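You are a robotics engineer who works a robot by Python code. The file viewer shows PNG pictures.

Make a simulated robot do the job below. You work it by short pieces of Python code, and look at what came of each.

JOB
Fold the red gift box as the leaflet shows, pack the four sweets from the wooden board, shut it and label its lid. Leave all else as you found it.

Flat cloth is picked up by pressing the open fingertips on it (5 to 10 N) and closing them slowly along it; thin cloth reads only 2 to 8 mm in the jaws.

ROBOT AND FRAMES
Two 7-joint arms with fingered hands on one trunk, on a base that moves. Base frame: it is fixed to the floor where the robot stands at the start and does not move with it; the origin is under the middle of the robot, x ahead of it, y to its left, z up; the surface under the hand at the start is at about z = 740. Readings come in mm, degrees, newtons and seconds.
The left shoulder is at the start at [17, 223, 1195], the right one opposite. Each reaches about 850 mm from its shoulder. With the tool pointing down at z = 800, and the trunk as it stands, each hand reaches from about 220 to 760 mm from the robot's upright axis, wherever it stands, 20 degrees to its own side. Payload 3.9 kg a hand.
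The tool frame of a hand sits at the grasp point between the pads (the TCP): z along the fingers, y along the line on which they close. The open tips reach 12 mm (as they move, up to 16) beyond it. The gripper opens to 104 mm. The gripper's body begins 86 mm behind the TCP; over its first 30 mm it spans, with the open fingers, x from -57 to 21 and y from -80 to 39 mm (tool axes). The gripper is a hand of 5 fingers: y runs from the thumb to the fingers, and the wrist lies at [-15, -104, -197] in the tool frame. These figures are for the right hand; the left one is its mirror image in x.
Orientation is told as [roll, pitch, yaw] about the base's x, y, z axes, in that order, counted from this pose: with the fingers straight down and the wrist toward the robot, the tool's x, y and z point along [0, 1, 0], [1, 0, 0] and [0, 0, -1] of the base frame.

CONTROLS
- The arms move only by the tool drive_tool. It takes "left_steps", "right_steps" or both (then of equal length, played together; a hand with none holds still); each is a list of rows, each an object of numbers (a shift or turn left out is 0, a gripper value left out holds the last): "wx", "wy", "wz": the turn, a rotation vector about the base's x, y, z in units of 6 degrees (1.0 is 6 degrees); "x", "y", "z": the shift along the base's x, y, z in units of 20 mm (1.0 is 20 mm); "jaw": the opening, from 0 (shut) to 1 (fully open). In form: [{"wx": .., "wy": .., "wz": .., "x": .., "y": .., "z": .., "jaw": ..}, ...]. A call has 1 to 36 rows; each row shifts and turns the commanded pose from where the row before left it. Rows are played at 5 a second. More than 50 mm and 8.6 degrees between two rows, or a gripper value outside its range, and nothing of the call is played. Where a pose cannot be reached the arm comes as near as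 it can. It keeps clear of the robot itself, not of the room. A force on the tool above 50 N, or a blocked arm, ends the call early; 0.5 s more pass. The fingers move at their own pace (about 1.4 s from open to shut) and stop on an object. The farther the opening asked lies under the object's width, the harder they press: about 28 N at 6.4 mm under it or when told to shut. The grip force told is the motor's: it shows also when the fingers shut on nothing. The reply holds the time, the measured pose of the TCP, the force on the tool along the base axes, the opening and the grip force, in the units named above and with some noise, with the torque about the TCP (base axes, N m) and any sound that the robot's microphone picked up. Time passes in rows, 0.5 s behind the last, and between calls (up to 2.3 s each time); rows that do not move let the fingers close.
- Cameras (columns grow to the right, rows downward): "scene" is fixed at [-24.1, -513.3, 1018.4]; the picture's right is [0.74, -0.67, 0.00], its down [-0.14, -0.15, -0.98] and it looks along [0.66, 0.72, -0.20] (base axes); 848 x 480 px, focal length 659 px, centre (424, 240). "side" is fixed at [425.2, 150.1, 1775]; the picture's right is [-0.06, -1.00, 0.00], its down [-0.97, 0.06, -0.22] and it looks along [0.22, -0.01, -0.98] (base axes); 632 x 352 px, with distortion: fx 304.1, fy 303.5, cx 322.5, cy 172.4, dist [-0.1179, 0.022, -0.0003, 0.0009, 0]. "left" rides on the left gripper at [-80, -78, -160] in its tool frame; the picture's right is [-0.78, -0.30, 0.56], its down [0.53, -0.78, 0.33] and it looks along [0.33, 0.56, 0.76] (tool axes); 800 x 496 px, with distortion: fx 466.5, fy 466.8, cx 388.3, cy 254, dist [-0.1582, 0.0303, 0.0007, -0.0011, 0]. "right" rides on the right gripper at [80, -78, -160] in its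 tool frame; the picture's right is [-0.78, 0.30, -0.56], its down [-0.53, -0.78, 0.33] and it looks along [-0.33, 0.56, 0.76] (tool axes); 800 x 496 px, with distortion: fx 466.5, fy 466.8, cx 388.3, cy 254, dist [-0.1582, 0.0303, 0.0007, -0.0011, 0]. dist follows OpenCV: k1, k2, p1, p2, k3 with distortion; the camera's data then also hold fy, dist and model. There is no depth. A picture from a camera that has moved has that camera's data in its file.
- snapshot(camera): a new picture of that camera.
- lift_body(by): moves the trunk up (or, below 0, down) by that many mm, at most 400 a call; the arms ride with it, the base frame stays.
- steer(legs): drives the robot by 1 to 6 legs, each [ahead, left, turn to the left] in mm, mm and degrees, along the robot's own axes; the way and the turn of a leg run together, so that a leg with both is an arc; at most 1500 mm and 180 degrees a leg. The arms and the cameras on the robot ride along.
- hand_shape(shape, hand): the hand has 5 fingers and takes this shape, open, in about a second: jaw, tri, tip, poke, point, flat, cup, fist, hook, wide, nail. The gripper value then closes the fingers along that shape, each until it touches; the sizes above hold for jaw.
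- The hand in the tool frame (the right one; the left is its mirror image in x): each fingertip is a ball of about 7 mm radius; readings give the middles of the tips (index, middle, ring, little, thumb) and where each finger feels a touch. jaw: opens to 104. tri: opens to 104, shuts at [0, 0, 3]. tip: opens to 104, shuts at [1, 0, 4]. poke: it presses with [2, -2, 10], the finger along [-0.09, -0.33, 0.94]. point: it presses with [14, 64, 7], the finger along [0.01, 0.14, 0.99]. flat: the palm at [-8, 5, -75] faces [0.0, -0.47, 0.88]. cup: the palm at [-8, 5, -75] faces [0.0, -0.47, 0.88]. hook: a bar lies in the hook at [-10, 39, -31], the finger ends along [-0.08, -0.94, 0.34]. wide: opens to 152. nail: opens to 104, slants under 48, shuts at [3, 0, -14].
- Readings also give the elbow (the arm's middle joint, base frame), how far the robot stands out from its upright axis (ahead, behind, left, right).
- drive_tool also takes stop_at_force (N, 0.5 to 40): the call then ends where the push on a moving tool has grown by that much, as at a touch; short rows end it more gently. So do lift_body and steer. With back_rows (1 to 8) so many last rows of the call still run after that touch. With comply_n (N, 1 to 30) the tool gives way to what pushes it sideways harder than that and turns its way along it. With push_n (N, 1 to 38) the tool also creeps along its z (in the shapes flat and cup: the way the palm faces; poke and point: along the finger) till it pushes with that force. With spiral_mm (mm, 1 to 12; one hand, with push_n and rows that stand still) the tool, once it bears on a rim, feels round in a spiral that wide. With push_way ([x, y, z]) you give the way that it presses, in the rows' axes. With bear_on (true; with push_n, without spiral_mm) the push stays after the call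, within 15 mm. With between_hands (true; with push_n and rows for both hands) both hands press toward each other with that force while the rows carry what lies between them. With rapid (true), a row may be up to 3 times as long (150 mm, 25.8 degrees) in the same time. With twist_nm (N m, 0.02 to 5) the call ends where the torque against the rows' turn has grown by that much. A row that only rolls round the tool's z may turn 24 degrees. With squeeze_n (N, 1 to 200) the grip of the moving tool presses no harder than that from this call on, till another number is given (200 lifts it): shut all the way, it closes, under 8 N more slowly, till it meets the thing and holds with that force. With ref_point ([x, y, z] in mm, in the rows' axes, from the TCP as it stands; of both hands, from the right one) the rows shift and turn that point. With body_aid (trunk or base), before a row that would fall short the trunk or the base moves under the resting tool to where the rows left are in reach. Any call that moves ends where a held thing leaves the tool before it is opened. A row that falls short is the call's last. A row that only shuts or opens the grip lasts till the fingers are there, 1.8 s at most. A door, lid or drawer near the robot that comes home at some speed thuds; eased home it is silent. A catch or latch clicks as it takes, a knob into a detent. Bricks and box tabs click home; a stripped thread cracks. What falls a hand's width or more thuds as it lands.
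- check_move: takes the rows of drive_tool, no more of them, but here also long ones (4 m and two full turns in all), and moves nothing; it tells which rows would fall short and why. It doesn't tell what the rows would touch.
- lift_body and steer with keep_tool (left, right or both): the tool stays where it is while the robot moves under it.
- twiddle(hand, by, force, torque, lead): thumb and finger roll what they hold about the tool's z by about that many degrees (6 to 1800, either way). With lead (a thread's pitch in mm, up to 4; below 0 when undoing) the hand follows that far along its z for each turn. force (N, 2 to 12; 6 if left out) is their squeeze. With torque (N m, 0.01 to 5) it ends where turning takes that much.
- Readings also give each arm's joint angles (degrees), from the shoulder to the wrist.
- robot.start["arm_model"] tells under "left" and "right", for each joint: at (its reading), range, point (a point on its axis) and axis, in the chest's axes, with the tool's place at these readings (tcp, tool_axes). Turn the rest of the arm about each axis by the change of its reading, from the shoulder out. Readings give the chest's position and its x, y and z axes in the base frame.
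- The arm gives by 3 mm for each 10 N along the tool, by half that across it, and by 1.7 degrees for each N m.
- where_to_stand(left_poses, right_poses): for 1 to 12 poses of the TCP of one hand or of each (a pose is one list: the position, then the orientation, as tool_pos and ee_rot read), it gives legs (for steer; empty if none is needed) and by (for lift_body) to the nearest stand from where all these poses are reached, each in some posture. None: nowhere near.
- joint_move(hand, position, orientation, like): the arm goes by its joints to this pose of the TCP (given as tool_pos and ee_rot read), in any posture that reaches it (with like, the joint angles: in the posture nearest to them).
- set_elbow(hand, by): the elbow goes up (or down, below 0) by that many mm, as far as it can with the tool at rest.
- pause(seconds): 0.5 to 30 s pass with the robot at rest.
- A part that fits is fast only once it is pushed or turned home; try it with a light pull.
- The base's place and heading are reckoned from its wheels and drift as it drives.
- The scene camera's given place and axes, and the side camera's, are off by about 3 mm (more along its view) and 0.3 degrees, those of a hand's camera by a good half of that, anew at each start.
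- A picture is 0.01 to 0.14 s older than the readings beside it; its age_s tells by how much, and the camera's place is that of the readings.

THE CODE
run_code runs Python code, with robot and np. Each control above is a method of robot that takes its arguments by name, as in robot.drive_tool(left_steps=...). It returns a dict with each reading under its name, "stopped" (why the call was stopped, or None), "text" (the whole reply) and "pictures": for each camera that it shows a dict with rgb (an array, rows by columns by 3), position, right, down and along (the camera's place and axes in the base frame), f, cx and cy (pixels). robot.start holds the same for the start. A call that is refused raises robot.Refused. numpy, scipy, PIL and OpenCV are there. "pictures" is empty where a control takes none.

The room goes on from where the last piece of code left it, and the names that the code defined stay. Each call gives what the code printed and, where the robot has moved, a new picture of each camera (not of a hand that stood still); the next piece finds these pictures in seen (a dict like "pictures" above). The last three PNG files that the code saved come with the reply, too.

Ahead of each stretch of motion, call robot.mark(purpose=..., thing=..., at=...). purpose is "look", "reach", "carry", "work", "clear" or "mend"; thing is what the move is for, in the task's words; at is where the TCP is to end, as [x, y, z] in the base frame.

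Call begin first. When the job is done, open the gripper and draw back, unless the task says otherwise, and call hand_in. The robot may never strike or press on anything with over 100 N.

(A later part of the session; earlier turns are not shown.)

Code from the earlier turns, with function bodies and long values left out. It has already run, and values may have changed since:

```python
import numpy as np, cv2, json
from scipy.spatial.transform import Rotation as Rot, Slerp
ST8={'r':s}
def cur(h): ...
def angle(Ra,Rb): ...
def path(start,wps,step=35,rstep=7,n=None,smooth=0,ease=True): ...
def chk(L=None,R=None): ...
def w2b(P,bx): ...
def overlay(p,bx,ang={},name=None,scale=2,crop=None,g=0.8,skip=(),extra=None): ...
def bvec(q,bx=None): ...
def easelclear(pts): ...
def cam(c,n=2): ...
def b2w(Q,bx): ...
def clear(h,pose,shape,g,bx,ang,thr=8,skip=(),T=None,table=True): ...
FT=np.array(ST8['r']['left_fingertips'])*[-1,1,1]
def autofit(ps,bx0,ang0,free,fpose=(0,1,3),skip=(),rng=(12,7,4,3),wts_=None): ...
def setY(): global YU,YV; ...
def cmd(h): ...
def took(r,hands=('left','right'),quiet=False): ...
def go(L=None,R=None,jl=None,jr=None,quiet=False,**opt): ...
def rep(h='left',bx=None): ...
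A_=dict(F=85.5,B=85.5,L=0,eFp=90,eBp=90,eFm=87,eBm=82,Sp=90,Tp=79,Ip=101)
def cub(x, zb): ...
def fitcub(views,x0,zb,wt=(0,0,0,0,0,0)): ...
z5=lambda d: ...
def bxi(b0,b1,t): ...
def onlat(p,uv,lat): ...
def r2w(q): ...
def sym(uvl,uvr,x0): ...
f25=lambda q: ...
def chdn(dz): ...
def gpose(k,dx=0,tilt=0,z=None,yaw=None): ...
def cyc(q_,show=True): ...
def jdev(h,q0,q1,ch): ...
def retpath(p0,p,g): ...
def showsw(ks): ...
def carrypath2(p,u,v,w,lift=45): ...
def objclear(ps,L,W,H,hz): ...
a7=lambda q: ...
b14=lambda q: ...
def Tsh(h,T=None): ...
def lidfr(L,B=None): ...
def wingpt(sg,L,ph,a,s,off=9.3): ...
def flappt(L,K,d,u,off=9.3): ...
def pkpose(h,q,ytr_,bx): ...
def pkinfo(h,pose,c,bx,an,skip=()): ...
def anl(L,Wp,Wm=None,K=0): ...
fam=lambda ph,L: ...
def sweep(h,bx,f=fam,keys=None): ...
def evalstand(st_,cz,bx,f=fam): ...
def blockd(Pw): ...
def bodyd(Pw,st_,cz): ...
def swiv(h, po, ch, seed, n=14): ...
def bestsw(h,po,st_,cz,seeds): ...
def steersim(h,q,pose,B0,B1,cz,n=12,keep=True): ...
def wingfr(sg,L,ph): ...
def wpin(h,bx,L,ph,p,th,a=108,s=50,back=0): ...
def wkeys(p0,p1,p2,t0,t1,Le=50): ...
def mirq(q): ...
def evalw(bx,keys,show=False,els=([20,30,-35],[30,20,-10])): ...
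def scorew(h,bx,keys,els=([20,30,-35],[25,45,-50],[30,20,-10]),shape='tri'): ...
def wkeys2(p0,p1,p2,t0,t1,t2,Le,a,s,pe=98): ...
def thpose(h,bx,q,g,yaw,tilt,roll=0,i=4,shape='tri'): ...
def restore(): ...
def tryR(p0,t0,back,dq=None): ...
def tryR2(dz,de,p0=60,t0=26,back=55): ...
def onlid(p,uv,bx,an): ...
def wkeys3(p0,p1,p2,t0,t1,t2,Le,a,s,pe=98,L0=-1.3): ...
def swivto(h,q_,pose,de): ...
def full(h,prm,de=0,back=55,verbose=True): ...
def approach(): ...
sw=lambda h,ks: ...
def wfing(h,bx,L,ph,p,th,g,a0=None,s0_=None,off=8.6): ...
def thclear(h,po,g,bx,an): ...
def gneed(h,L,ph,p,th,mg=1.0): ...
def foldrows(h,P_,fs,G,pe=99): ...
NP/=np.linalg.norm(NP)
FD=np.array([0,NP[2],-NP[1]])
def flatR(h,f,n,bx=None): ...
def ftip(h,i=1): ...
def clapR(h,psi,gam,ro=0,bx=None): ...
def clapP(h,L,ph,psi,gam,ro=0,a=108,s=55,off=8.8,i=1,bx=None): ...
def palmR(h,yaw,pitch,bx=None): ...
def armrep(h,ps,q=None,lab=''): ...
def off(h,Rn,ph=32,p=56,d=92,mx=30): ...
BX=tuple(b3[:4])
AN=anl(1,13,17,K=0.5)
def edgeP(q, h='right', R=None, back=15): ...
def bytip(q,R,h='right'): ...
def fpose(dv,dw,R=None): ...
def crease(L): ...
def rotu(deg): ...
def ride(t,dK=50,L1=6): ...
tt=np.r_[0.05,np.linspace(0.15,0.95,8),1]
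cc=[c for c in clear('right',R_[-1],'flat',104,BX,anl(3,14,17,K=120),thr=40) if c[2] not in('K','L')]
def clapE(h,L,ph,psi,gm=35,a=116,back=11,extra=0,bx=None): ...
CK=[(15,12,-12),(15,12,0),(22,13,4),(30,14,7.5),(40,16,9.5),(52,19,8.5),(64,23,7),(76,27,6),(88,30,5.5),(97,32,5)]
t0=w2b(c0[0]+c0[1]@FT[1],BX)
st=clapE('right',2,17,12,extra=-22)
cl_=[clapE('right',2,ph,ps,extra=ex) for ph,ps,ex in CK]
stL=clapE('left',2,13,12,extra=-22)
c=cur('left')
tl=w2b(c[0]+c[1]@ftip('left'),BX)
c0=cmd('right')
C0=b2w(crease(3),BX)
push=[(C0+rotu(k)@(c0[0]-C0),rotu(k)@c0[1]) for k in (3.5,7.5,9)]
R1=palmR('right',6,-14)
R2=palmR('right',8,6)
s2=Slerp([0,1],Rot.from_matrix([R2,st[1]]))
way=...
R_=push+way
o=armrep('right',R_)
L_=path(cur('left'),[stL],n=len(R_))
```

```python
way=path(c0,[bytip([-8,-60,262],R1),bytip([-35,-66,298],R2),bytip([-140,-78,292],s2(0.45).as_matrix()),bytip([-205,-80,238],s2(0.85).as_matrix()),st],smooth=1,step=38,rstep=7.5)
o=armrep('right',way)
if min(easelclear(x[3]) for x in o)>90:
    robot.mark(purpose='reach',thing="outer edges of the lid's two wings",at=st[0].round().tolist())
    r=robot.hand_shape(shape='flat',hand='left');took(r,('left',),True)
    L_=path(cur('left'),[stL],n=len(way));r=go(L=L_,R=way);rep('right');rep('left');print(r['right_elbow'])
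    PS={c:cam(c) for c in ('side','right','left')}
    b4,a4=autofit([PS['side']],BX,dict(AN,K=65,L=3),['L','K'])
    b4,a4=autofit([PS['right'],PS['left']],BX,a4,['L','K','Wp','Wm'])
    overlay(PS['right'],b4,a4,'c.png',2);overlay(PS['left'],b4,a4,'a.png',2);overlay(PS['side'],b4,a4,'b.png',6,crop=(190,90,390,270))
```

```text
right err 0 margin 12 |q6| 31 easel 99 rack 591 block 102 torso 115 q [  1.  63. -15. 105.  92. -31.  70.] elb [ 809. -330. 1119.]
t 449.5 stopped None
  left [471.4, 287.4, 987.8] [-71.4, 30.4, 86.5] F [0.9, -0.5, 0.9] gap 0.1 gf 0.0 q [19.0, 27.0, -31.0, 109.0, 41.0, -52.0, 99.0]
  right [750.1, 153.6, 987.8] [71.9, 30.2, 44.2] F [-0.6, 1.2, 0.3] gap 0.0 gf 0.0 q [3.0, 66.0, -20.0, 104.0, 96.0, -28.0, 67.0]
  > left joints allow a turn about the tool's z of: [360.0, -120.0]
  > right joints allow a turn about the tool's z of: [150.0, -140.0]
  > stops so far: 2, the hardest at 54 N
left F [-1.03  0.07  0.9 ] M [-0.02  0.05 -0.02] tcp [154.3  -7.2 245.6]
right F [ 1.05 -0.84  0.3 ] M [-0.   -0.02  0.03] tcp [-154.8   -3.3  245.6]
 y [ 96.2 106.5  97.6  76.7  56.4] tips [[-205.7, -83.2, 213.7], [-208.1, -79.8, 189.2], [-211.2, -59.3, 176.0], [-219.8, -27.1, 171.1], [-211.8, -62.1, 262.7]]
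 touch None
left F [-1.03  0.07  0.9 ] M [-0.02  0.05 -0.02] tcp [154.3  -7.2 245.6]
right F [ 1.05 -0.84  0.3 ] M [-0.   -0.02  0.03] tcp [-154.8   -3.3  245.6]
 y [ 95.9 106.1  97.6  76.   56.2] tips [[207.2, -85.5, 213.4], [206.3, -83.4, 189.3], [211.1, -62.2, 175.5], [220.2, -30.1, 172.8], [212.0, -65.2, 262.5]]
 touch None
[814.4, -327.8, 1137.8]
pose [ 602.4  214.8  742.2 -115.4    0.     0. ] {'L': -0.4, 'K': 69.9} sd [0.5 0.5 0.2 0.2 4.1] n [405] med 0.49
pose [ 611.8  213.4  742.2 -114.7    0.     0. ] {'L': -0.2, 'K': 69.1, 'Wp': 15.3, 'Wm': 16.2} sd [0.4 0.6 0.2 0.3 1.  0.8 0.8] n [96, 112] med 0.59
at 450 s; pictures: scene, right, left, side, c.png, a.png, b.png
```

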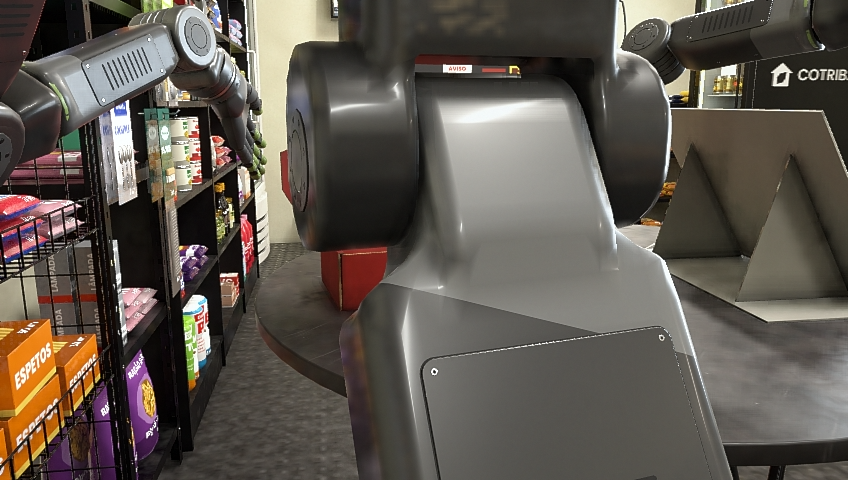

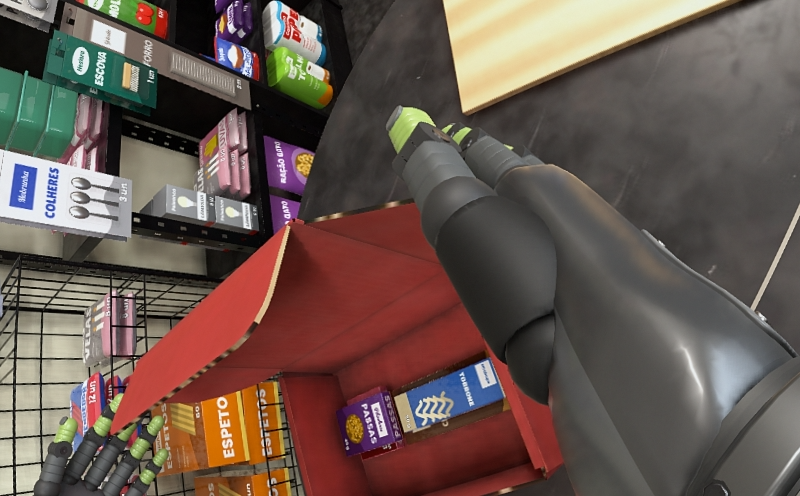

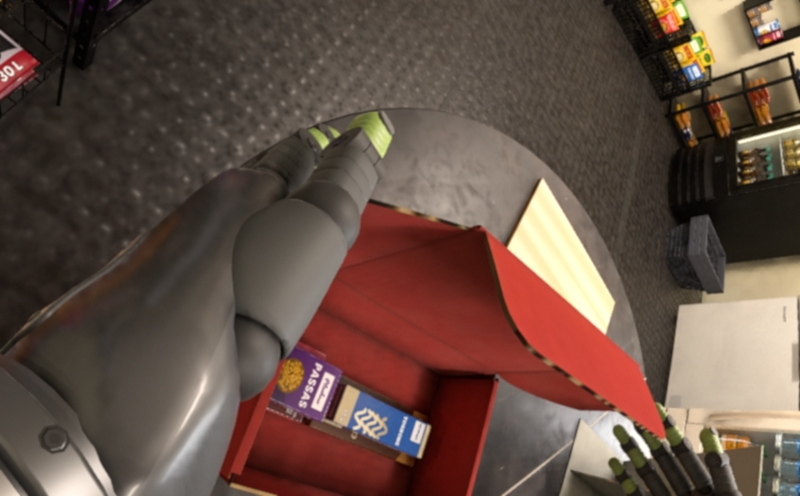

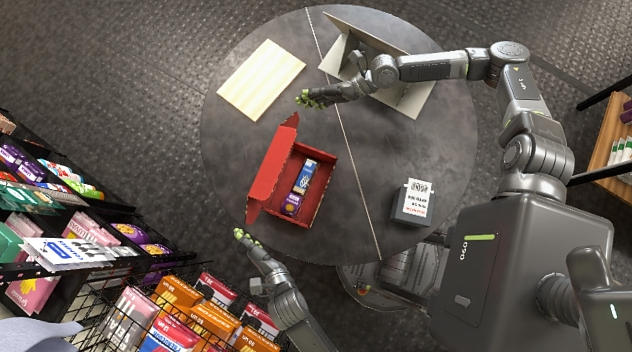

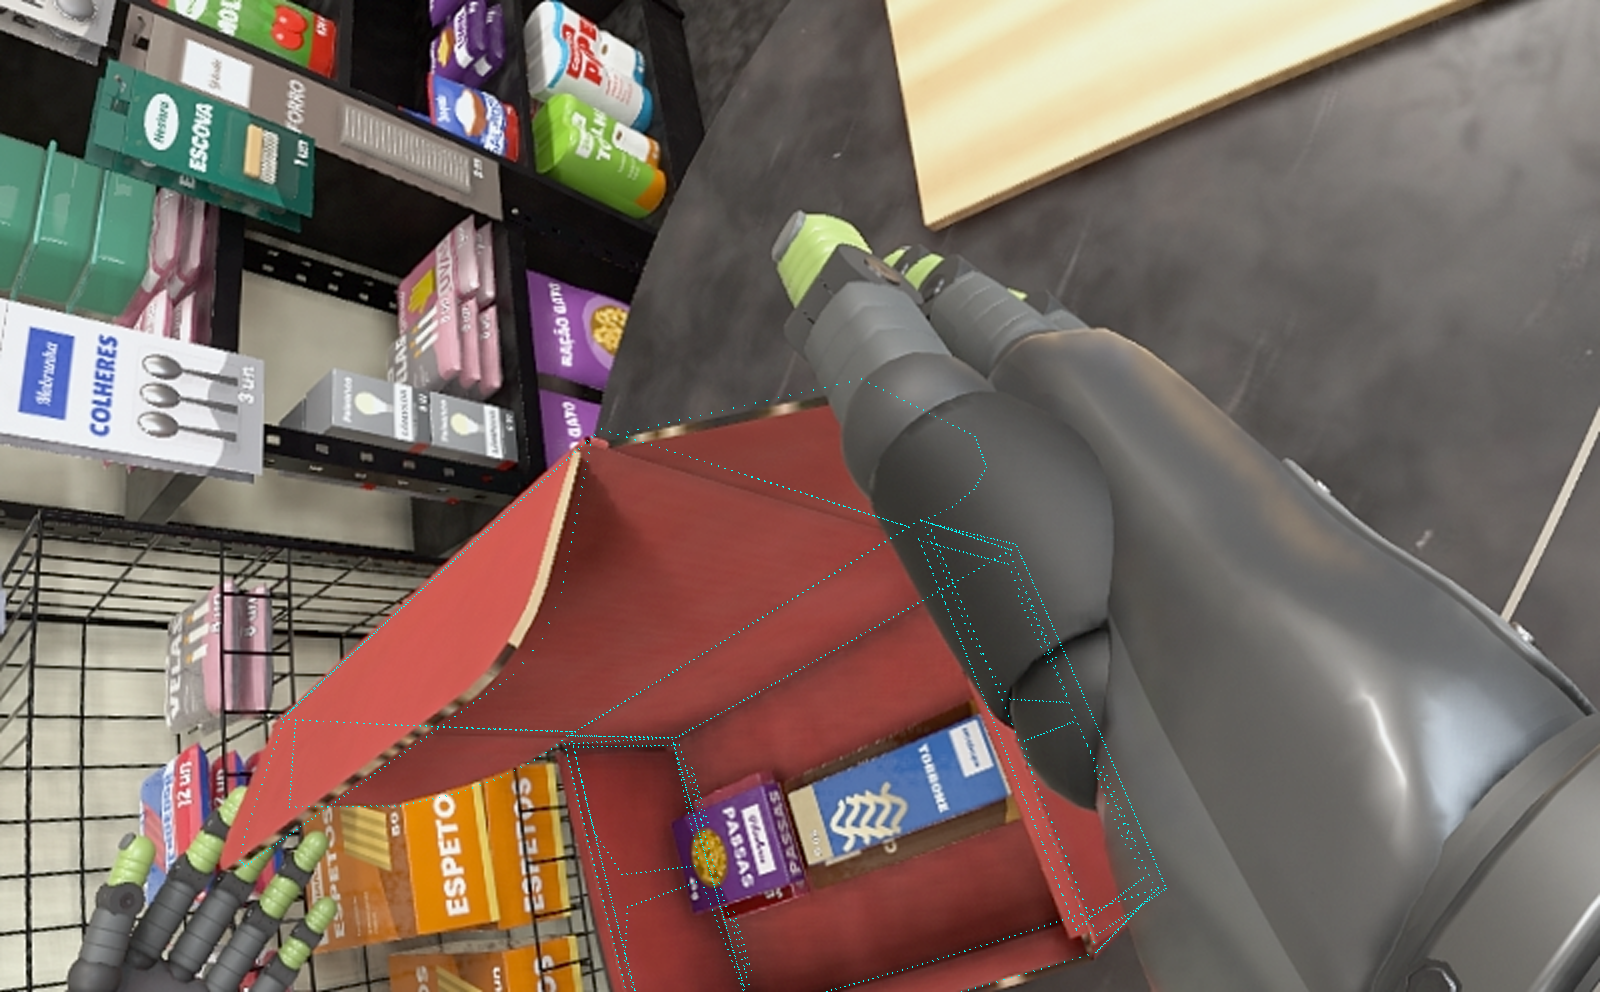

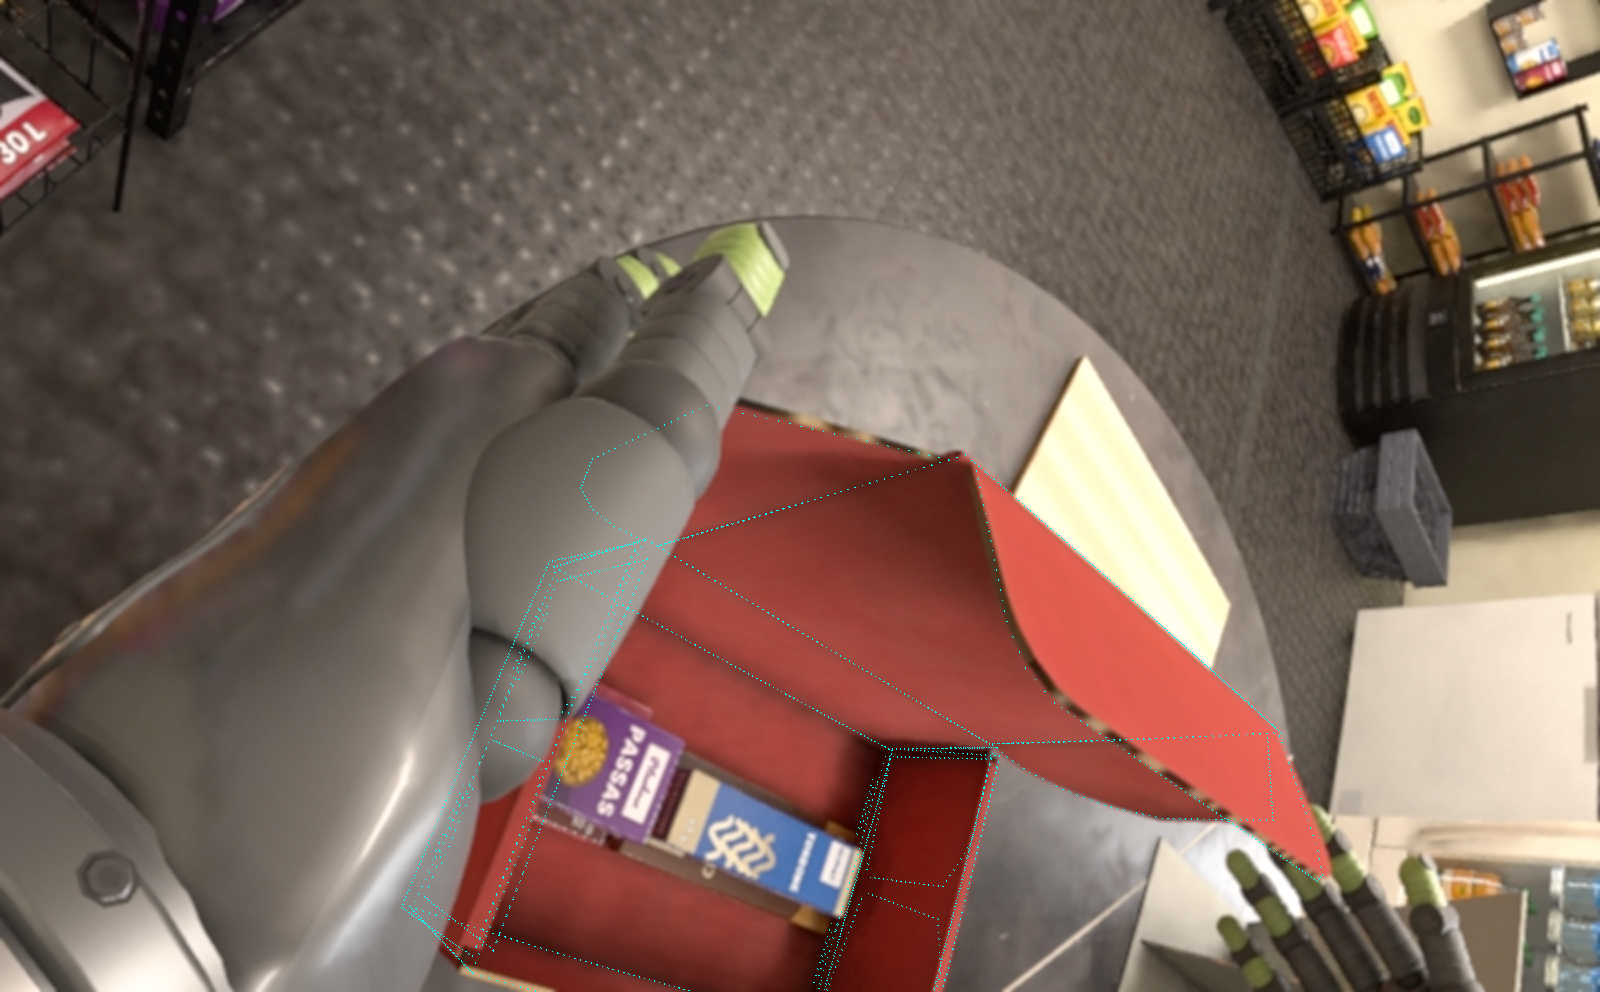

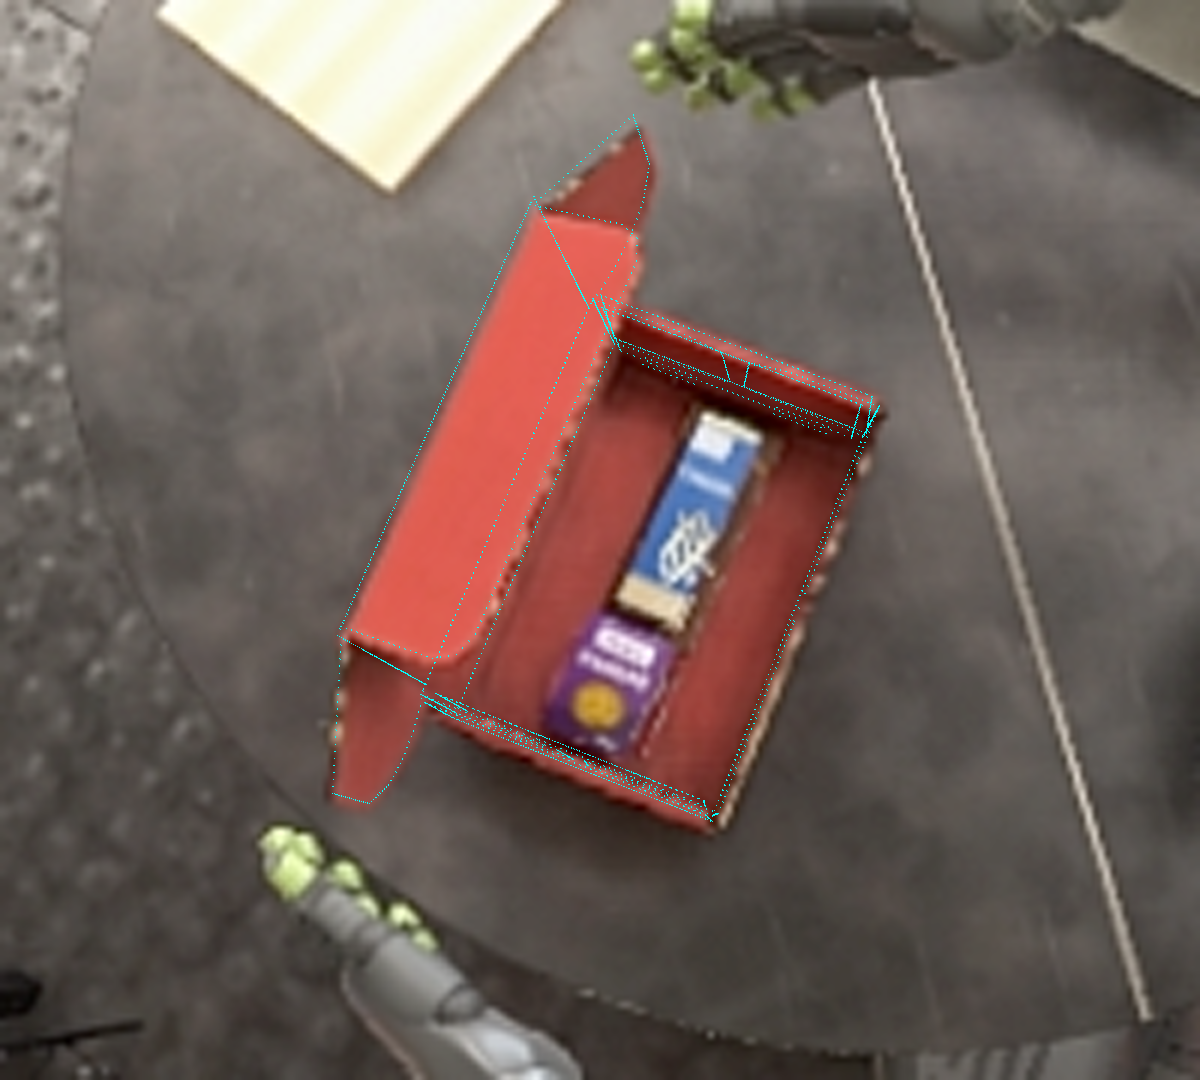

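```python
BX=(609.5,215.0,742.2,-114.8);setY();U=bvec([1,0,0]);V=bvec([0,1,0]);A_['L']=0
CK=[(15.5,12,-11),(15.5,12,-3),(16.5,12,1.5),(22,13,4.5),(30,14,7.5),(40,16,9.5),(52,19,8.5),(64,23,7),(76,27,6),(87,30,5.5),(94,31.5,5),(97,32,5)]
CL={h:[clapE(h,0+2*i/11,ph,ps,back=12,extra=ex) for i,(ph,ps,ex) in enumerate(CK)] for h in ('left','right')}
def pullpose(h,p0,L0,L,spin):
    # the middle fingertip rides with the lid; the hand turns with it by the share `spin`
    Hh=b2w(lidfr(L0)[0],BX);T0=p0[0]+p0[1]@ftip(h);T=Hh+rotu(L-L0)@(T0-Hh);R=rotu((L-L0)*spin)@p0[1];return (T-R@ftip(h),R)
for spin in (0,0.25):
  for h in ('left','right'):
    pl=[pullpose(h,CL[h][-1],2,L,spin) for L in np.linspace(8,54,8)]
    o=armrep(h,CL[h]+pl,lab=str(spin))
  print([[c for c in clear('right',p,'flat',104,BX,anl(L,97,K=69),thr=12)][:4] for p,L in list(zip(pl,np.linspace(8,54,8)))[3::2]],w2b(pl[-1][0]+FT@pl[-1][1].T,BX).round().tolist())
chk(CL['left'],CL['right'])
```

```text
0 left err 0 margin 30 |q6| 40 easel 700 rack 196 block 351 torso 131 q [ 10.  30. -43. 110.  52. -40.  79.] elb [ -4.  37. 988.]
0 right err 0 margin 33 |q6| 27 easel 97 rack 792 block 230 torso 280 q [-12.  60. -19. 108. 109. -32.  34.] elb [ 785. -363. 1101.]
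[[(-8, 'f0', 'Wm'), (-4, 'f1', 'Wm'), (11, 'f2', 'Wm'), (11, 'th', 'K')], [(-8, 'f0', 'Wm'), (-4, 'f1', 'Wm'), (10, 'th', 'K'), (12, 'f2', 'Wm')], [(-7, 'f0', 'Wm'), (-4, 'f1', 'Wm'), (5, 'f2', 'Sm'), (5, 'f2', 'Tm')]] [[-107.0, 34.0, 129.0], [-109.0, 37.0, 104.0], [-121.0, 54.0, 92.0], [-139.0, 82.0, 87.0], [-120.0, 50.0, 179.0]]
0.25 left err 0 margin 30 |q6| 24 easel 699 rack 196 block 321 torso 113 q [  5.  32. -46. 108.  48. -24.  69.] elb [-18.  17. 987.]
0.25 right err 0 margin 33 |q6| 27 easel 102 rack 792 block 192 torso 256 q [-21.  50. -10. 105. 114. -32.  10.] elb [ 740. -389. 1063.]
[[(-8, 'f0', 'Wm'), (-4, 'f1', 'Wm'), (10, 'th', 'K'), (11, 'f2', 'Wm')], [(-8, 'f0', 'Wm'), (-4, 'f1', 'Wm'), (11, 'th', 'K'), (12, 'f2', 'Wm')], [(-8, 'f0', 'Wm'), (-4, 'f1', 'Wm'), (1, 'f2', 'Sm'), (1, 'f2', 'Tm')]] [[-107.0, 40.0, 129.0], [-109.0, 37.0, 104.0], [-121.0, 51.0, 88.0], [-139.0, 77.0, 77.0], [-120.0, 66.0, 174.0]]
check: every row is in reach
left fingertips at the last pose, as now bent (base frame): [[526.0, 290.0, 957.0], [524.0, 288.0, 932.0], [506.0, 277.0, 919.0], [477.0, 260.0, 916.0], [508.0, 279.0, 1006.0]]
right fingertips at the last pose, as now bent (base frame): [[719.0, 199.0, 957.0], [721.0, 195.0, 932.0], [723.0, 175.0, 919.0], [728.0, 142.0, 915.0], [724.0, 178.0, 1005.0]]
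at 450 s; pictures: scene, side
```

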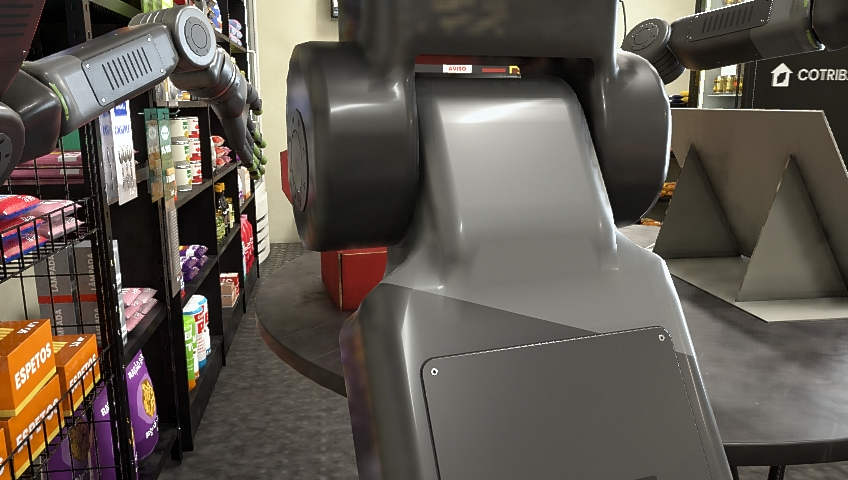

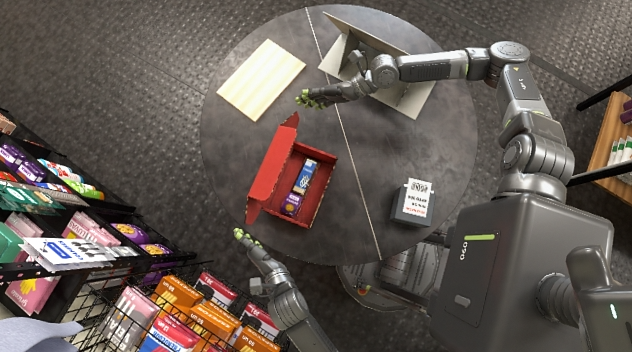

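```python
def touches(h,bx=None):
    P,R=cur(h);return [None if t is None else w2b(P+R@np.array(t),bx or BX).round(1).tolist() for t in (ST8['r'].get(h+'_touch') or [])]
robot.mark(purpose='work',thing="fold the lid's two wings inward",at=CL['right'][-1][0].round().tolist())
r=go(L=CL['left'][:7],R=CL['right'][:7]);rep('right');rep('left');print(touches('left'),touches('right'))
PS={c:cam(c) for c in ('side','right','left')}
autofit([PS['side']],BX,anl(1,50,K=69),['L'])
b4,a4=autofit([PS['right'],PS['left']],BX,anl(1,50,K=69),['L','Wp','Wm'])
overlay(PS['right'],b4,a4,'c.png',2);overlay(PS['left'],b4,a4,'a.png',2);overlay(PS['side'],b4,a4,'b.png',6,crop=(190,90,390,270))
```

```text
t 451.4 stopped None
  left [496.0, 228.4, 990.3] [-71.7, 30.3, 79.5] F [-1.6, 1.1, 0.1] gap 0.1 gf 0.0 q [18.0, 25.0, -35.0, 114.0, 41.0, -53.0, 98.0]
  right [694.0, 135.8, 989.9] [71.5, 30.2, 50.5] F [2.0, -1.7, -0.3] gap 0.0 gf 0.0 q [2.0, 68.0, -22.0, 112.0, 93.0, -28.0, 69.0]
  > left_touch: [-, [11.7, 96.6, -18.5], -, -, -]
  > right_touch: [-, [-11.6, 97.2, -24.4], -, -, -]
  > left joints allow a turn about the tool's z of: [360.0, -110.0]
  > right joints allow a turn about the tool's z of: [150.0, -190.0]
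  > stops so far: 2, the hardest at 54 N
left F [ 1.91 -0.33  0.1 ] M [ 0.01 -0.1   0.15] tcp [108.7  35.4 248.1]
right F [-2.53  0.7  -0.3 ] M [ 0.01  0.12 -0.2 ] tcp [-109.9   36.5  247.7]
 y [ 96.2 108.3  97.6  76.7  56.4] tips [[-151.8, -48.5, 215.9], [-155.6, -46.3, 189.9], [-160.1, -25.4, 178.3], [-172.3, 5.7, 173.5], [-159.9, -28.3, 265.0]]
 touch [None, [-11.6, 97.2, -24.4], None, None, None]
left F [ 1.91 -0.33  0.1 ] M [ 0.01 -0.1   0.15] tcp [108.7  35.4 248.1]
right F [-2.53  0.7  -0.3 ] M [ 0.01  0.12 -0.2 ] tcp [-109.9   36.5  247.7]
 y [ 95.9 106.5  97.6  76.   56.2] tips [[151.6, -48.8, 215.9], [152.5, -45.7, 190.1], [158.1, -26.3, 178.0], [171.0, 4.5, 175.2], [158.9, -29.1, 265.0]]
 touch [None, [11.7, 96.6, -18.5], None, None, None]
[None, [149.2, -37.5, 194.8], None, None, None] [None, [-156.8, -36.4, 196.0], None, None, None]
pose [ 603.8  213.9  742.2 -115.8    0.     0. ] {'L': 0.8} sd [0.5 0.5 0.2 0.3] n [356] med 0.45
pose [ 607.1  215.4  742.2 -115.     0.     0. ] {'L': 0.5, 'Wp': 55.7, 'Wm': 49.8} sd [0.3 0.3 0.1 0.1 1.8 1.8] n [140, 135] med 0.57
at 452 s; pictures: scene, right, left, side, c.png, a.png, b.png
```

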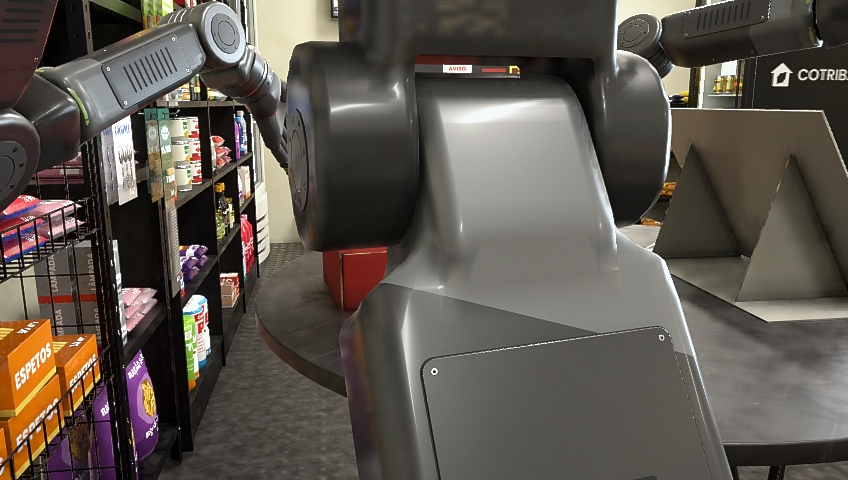

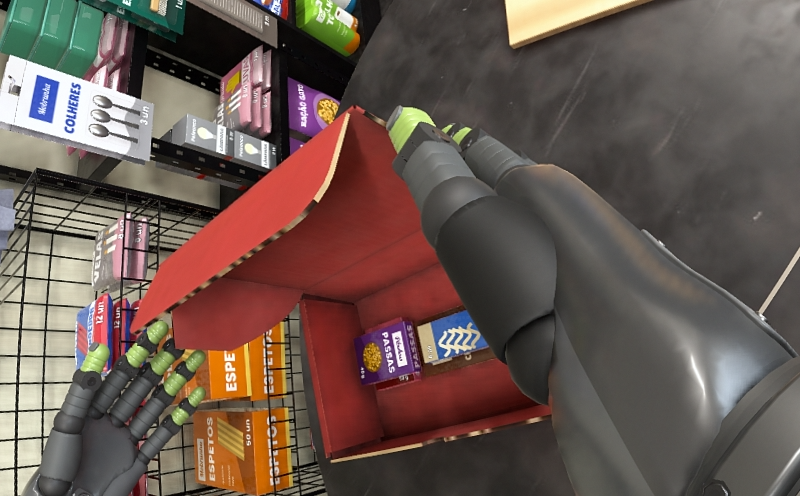

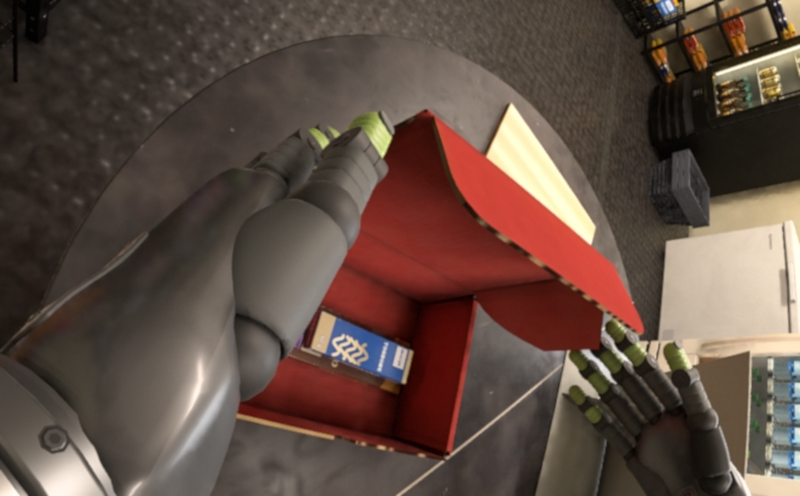

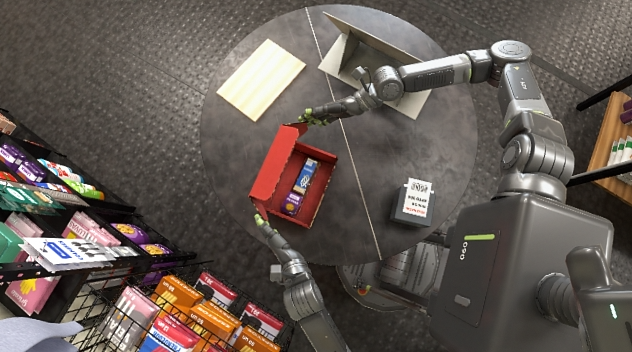

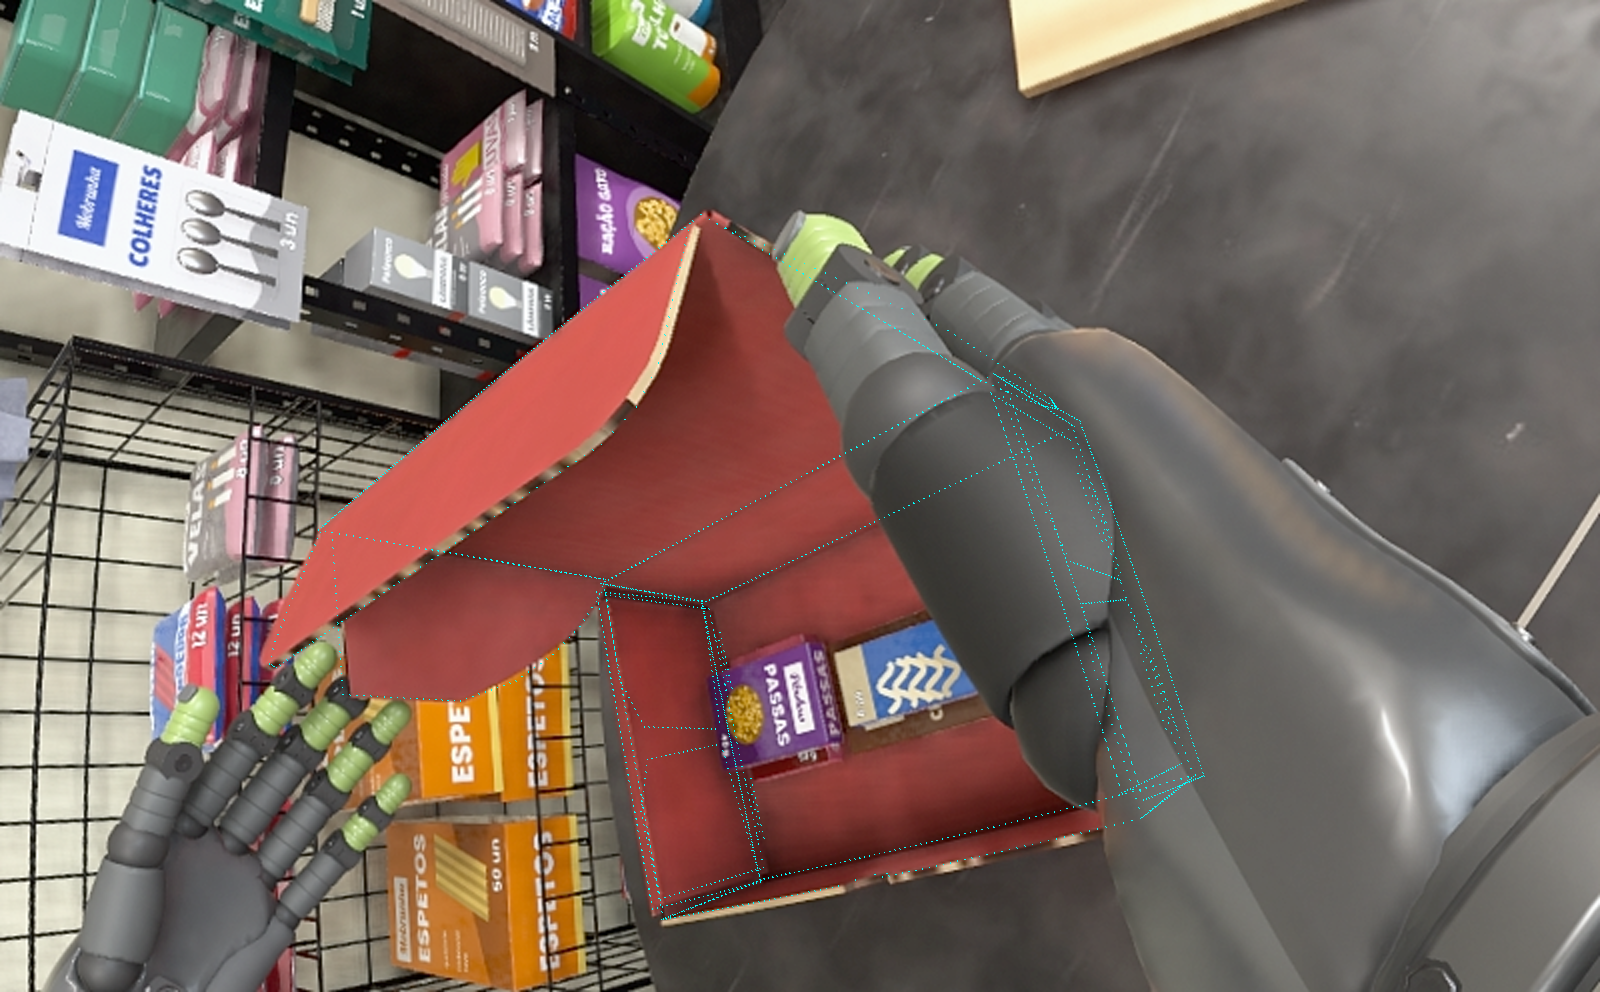

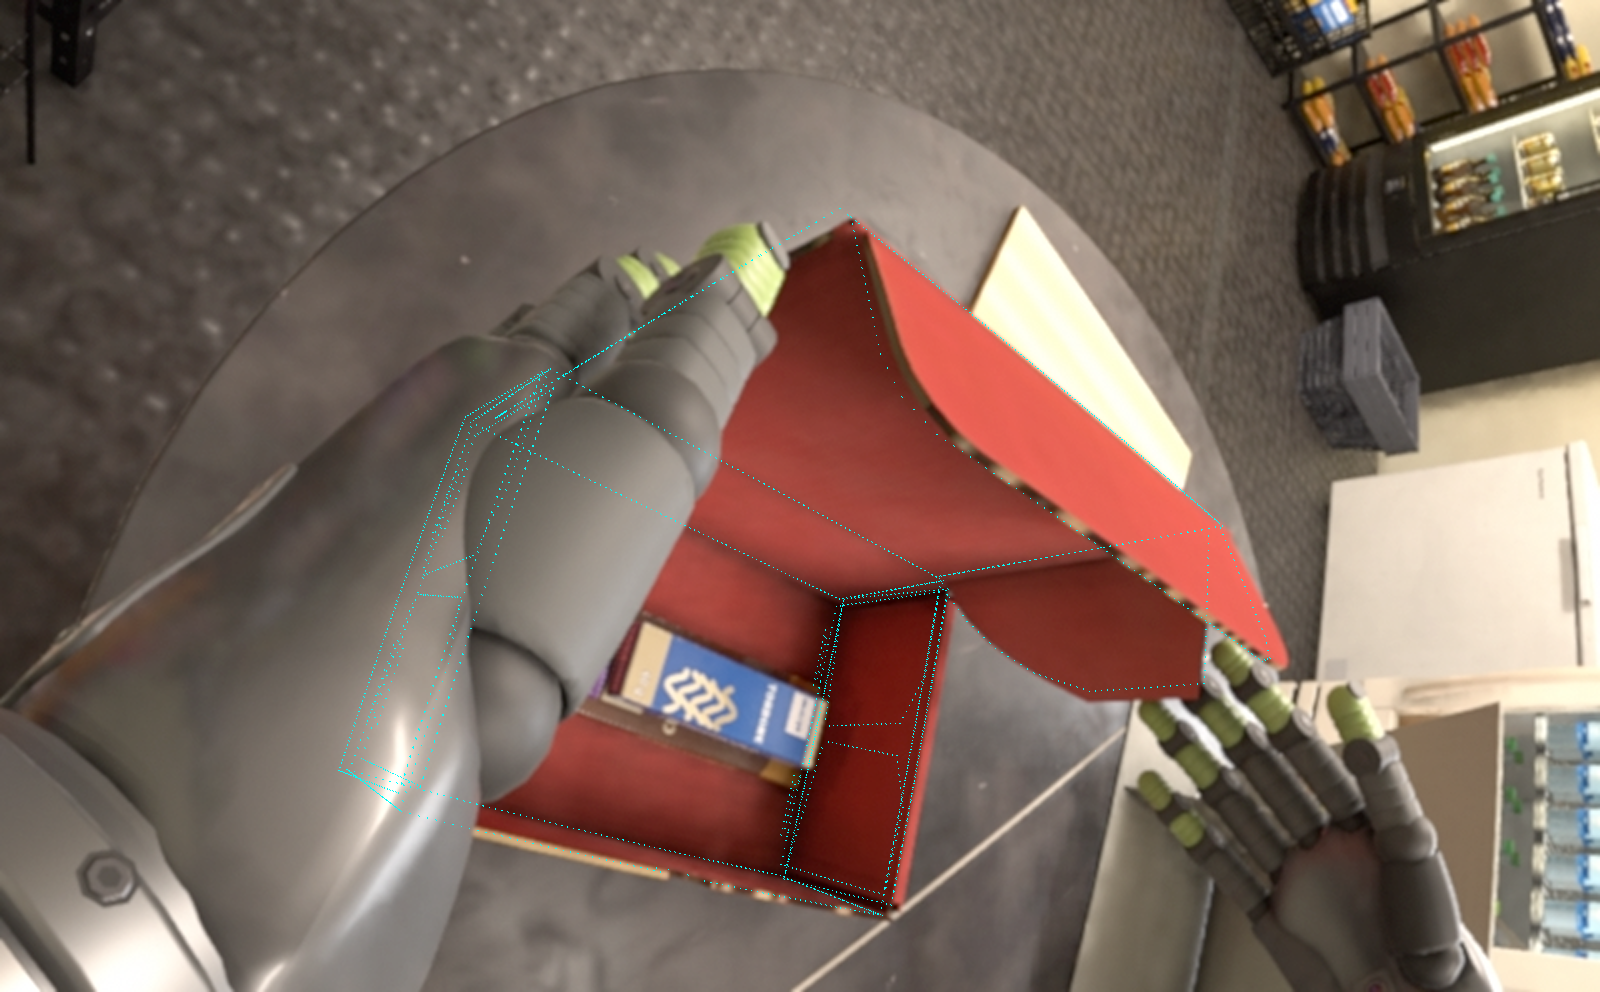

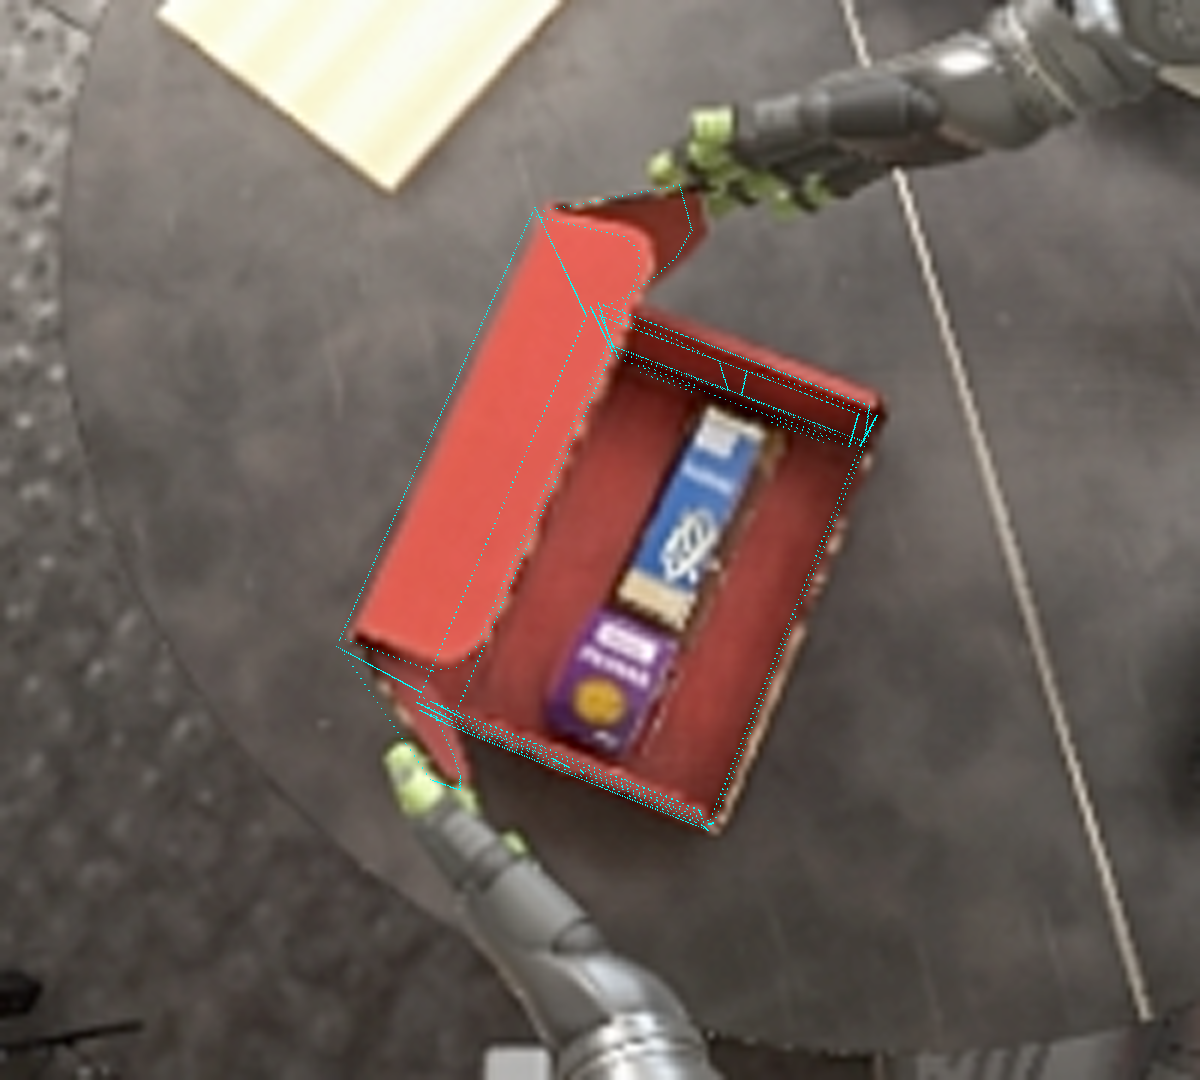

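```python
CK2=[(64,23,7),(76,27,6),(87,30,5.5),(95,31.5,5),(99,32,5)]
CL={h:[clapE(h,1.5+0.3*i,ph,ps,back=12,extra=ex) for i,(ph,ps,ex) in enumerate(CK2)] for h in ('left','right')}
r=go(L=CL['left'],R=CL['right']);rep('right');rep('left');print(touches('left'),touches('right'))
PS={c:cam(c) for c in ('side','right','left')}
autofit([PS['side']],BX,anl(2,98,K=69),['L'])
b4,a4=autofit([PS['right'],PS['left']],BX,anl(2,98,K=69),['L','Wp','Wm'])
overlay(PS['right'],b4,a4,'c.png',2);overlay(PS['left'],b4,a4,'a.png',2);overlay(PS['side'],b4,a4,'b.png',6,crop=(190,90,390,270))
```

```text
t 453.6 stopped None
  left [507.9, 195.4, 986.6] [-71.7, 30.2, 66.6] F [-1.6, 1.6, 0.9] gap 0.1 gf 0.1 q [23.0, 27.0, -40.0, 110.0, 56.0, -52.0, 85.0]
  right [660.7, 125.0, 987.5] [71.5, 30.3, 63.7] F [1.8, -0.8, -0.2] gap 96.1 gf 0.0 q [5.0, 63.0, -21.0, 109.0, 104.0, -40.0, 51.0]
  > left_touch: [[-11.0, 101.4, -20.5], [9.4, 107.0, -14.2], -, -, -]
  > right_touch: [-, [-8.3, 107.9, -13.8], -, -, -]
  > left joints allow a turn about the tool's z of: [30.0, -130.0]
  > right joints allow a turn about the tool's z of: [160.0, -140.0]
  > stops so far: 2, the hardest at 54 N
left F [ 2.12 -0.78  0.9 ] M [-0.09 -0.11  0.18] tcp [ 84.   60.4 244.4]
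right F [-1.97 -0.03 -0.2 ] M [-0.02  0.09 -0.14] tcp [-84.2  60.2 245.3]
 y [ 95.9 105.9  97.6  76.7  56.4] tips [[-106.7, -32.1, 214.1], [-107.7, -28.4, 188.0], [-119.0, -11.3, 175.8], [-137.9, 16.2, 171.1], [-118.1, -14.3, 262.5]]
 touch [None, [-8.3, 107.9, -13.8], None, None, None]
left F [ 2.12 -0.78  0.9 ] M [-0.09 -0.11  0.18] tcp [ 84.   60.4 244.4]
right F [-1.97 -0.03 -0.2 ] M [-0.02  0.09 -0.14] tcp [-84.2  60.2 245.3]
 y [ 97.9 106.5  97.6  76.   56.2] tips [[106.2, -33.2, 211.5], [108.7, -28.6, 186.6], [118.4, -11.0, 174.4], [137.9, 16.2, 171.5], [118.6, -13.7, 261.5]]
 touch [[-11.0, 101.4, -20.5], [9.4, 107.0, -14.2], None, None, None]
[[102.4, -35.3, 208.0], [102.6, -29.4, 186.7], None, None, None] [None, [-102.3, -30.7, 187.8], None, None, None]
pose [ 606.2  212.1  742.2 -116.3    0.     0. ] {'L': 3.3} sd [0.6 0.6 0.3 0.3] n [347] med 0.57
pose [ 611.   213.3  742.2 -115.     0.     0. ] {'L': 3.3, 'Wp': 96.0, 'Wm': 101.1} sd [0.2 0.3 0.1 0.1 1.5 1.2] n [157, 160] med 0.57
at 454 s; pictures: scene, right, left, side, c.png, a.png, b.png
```

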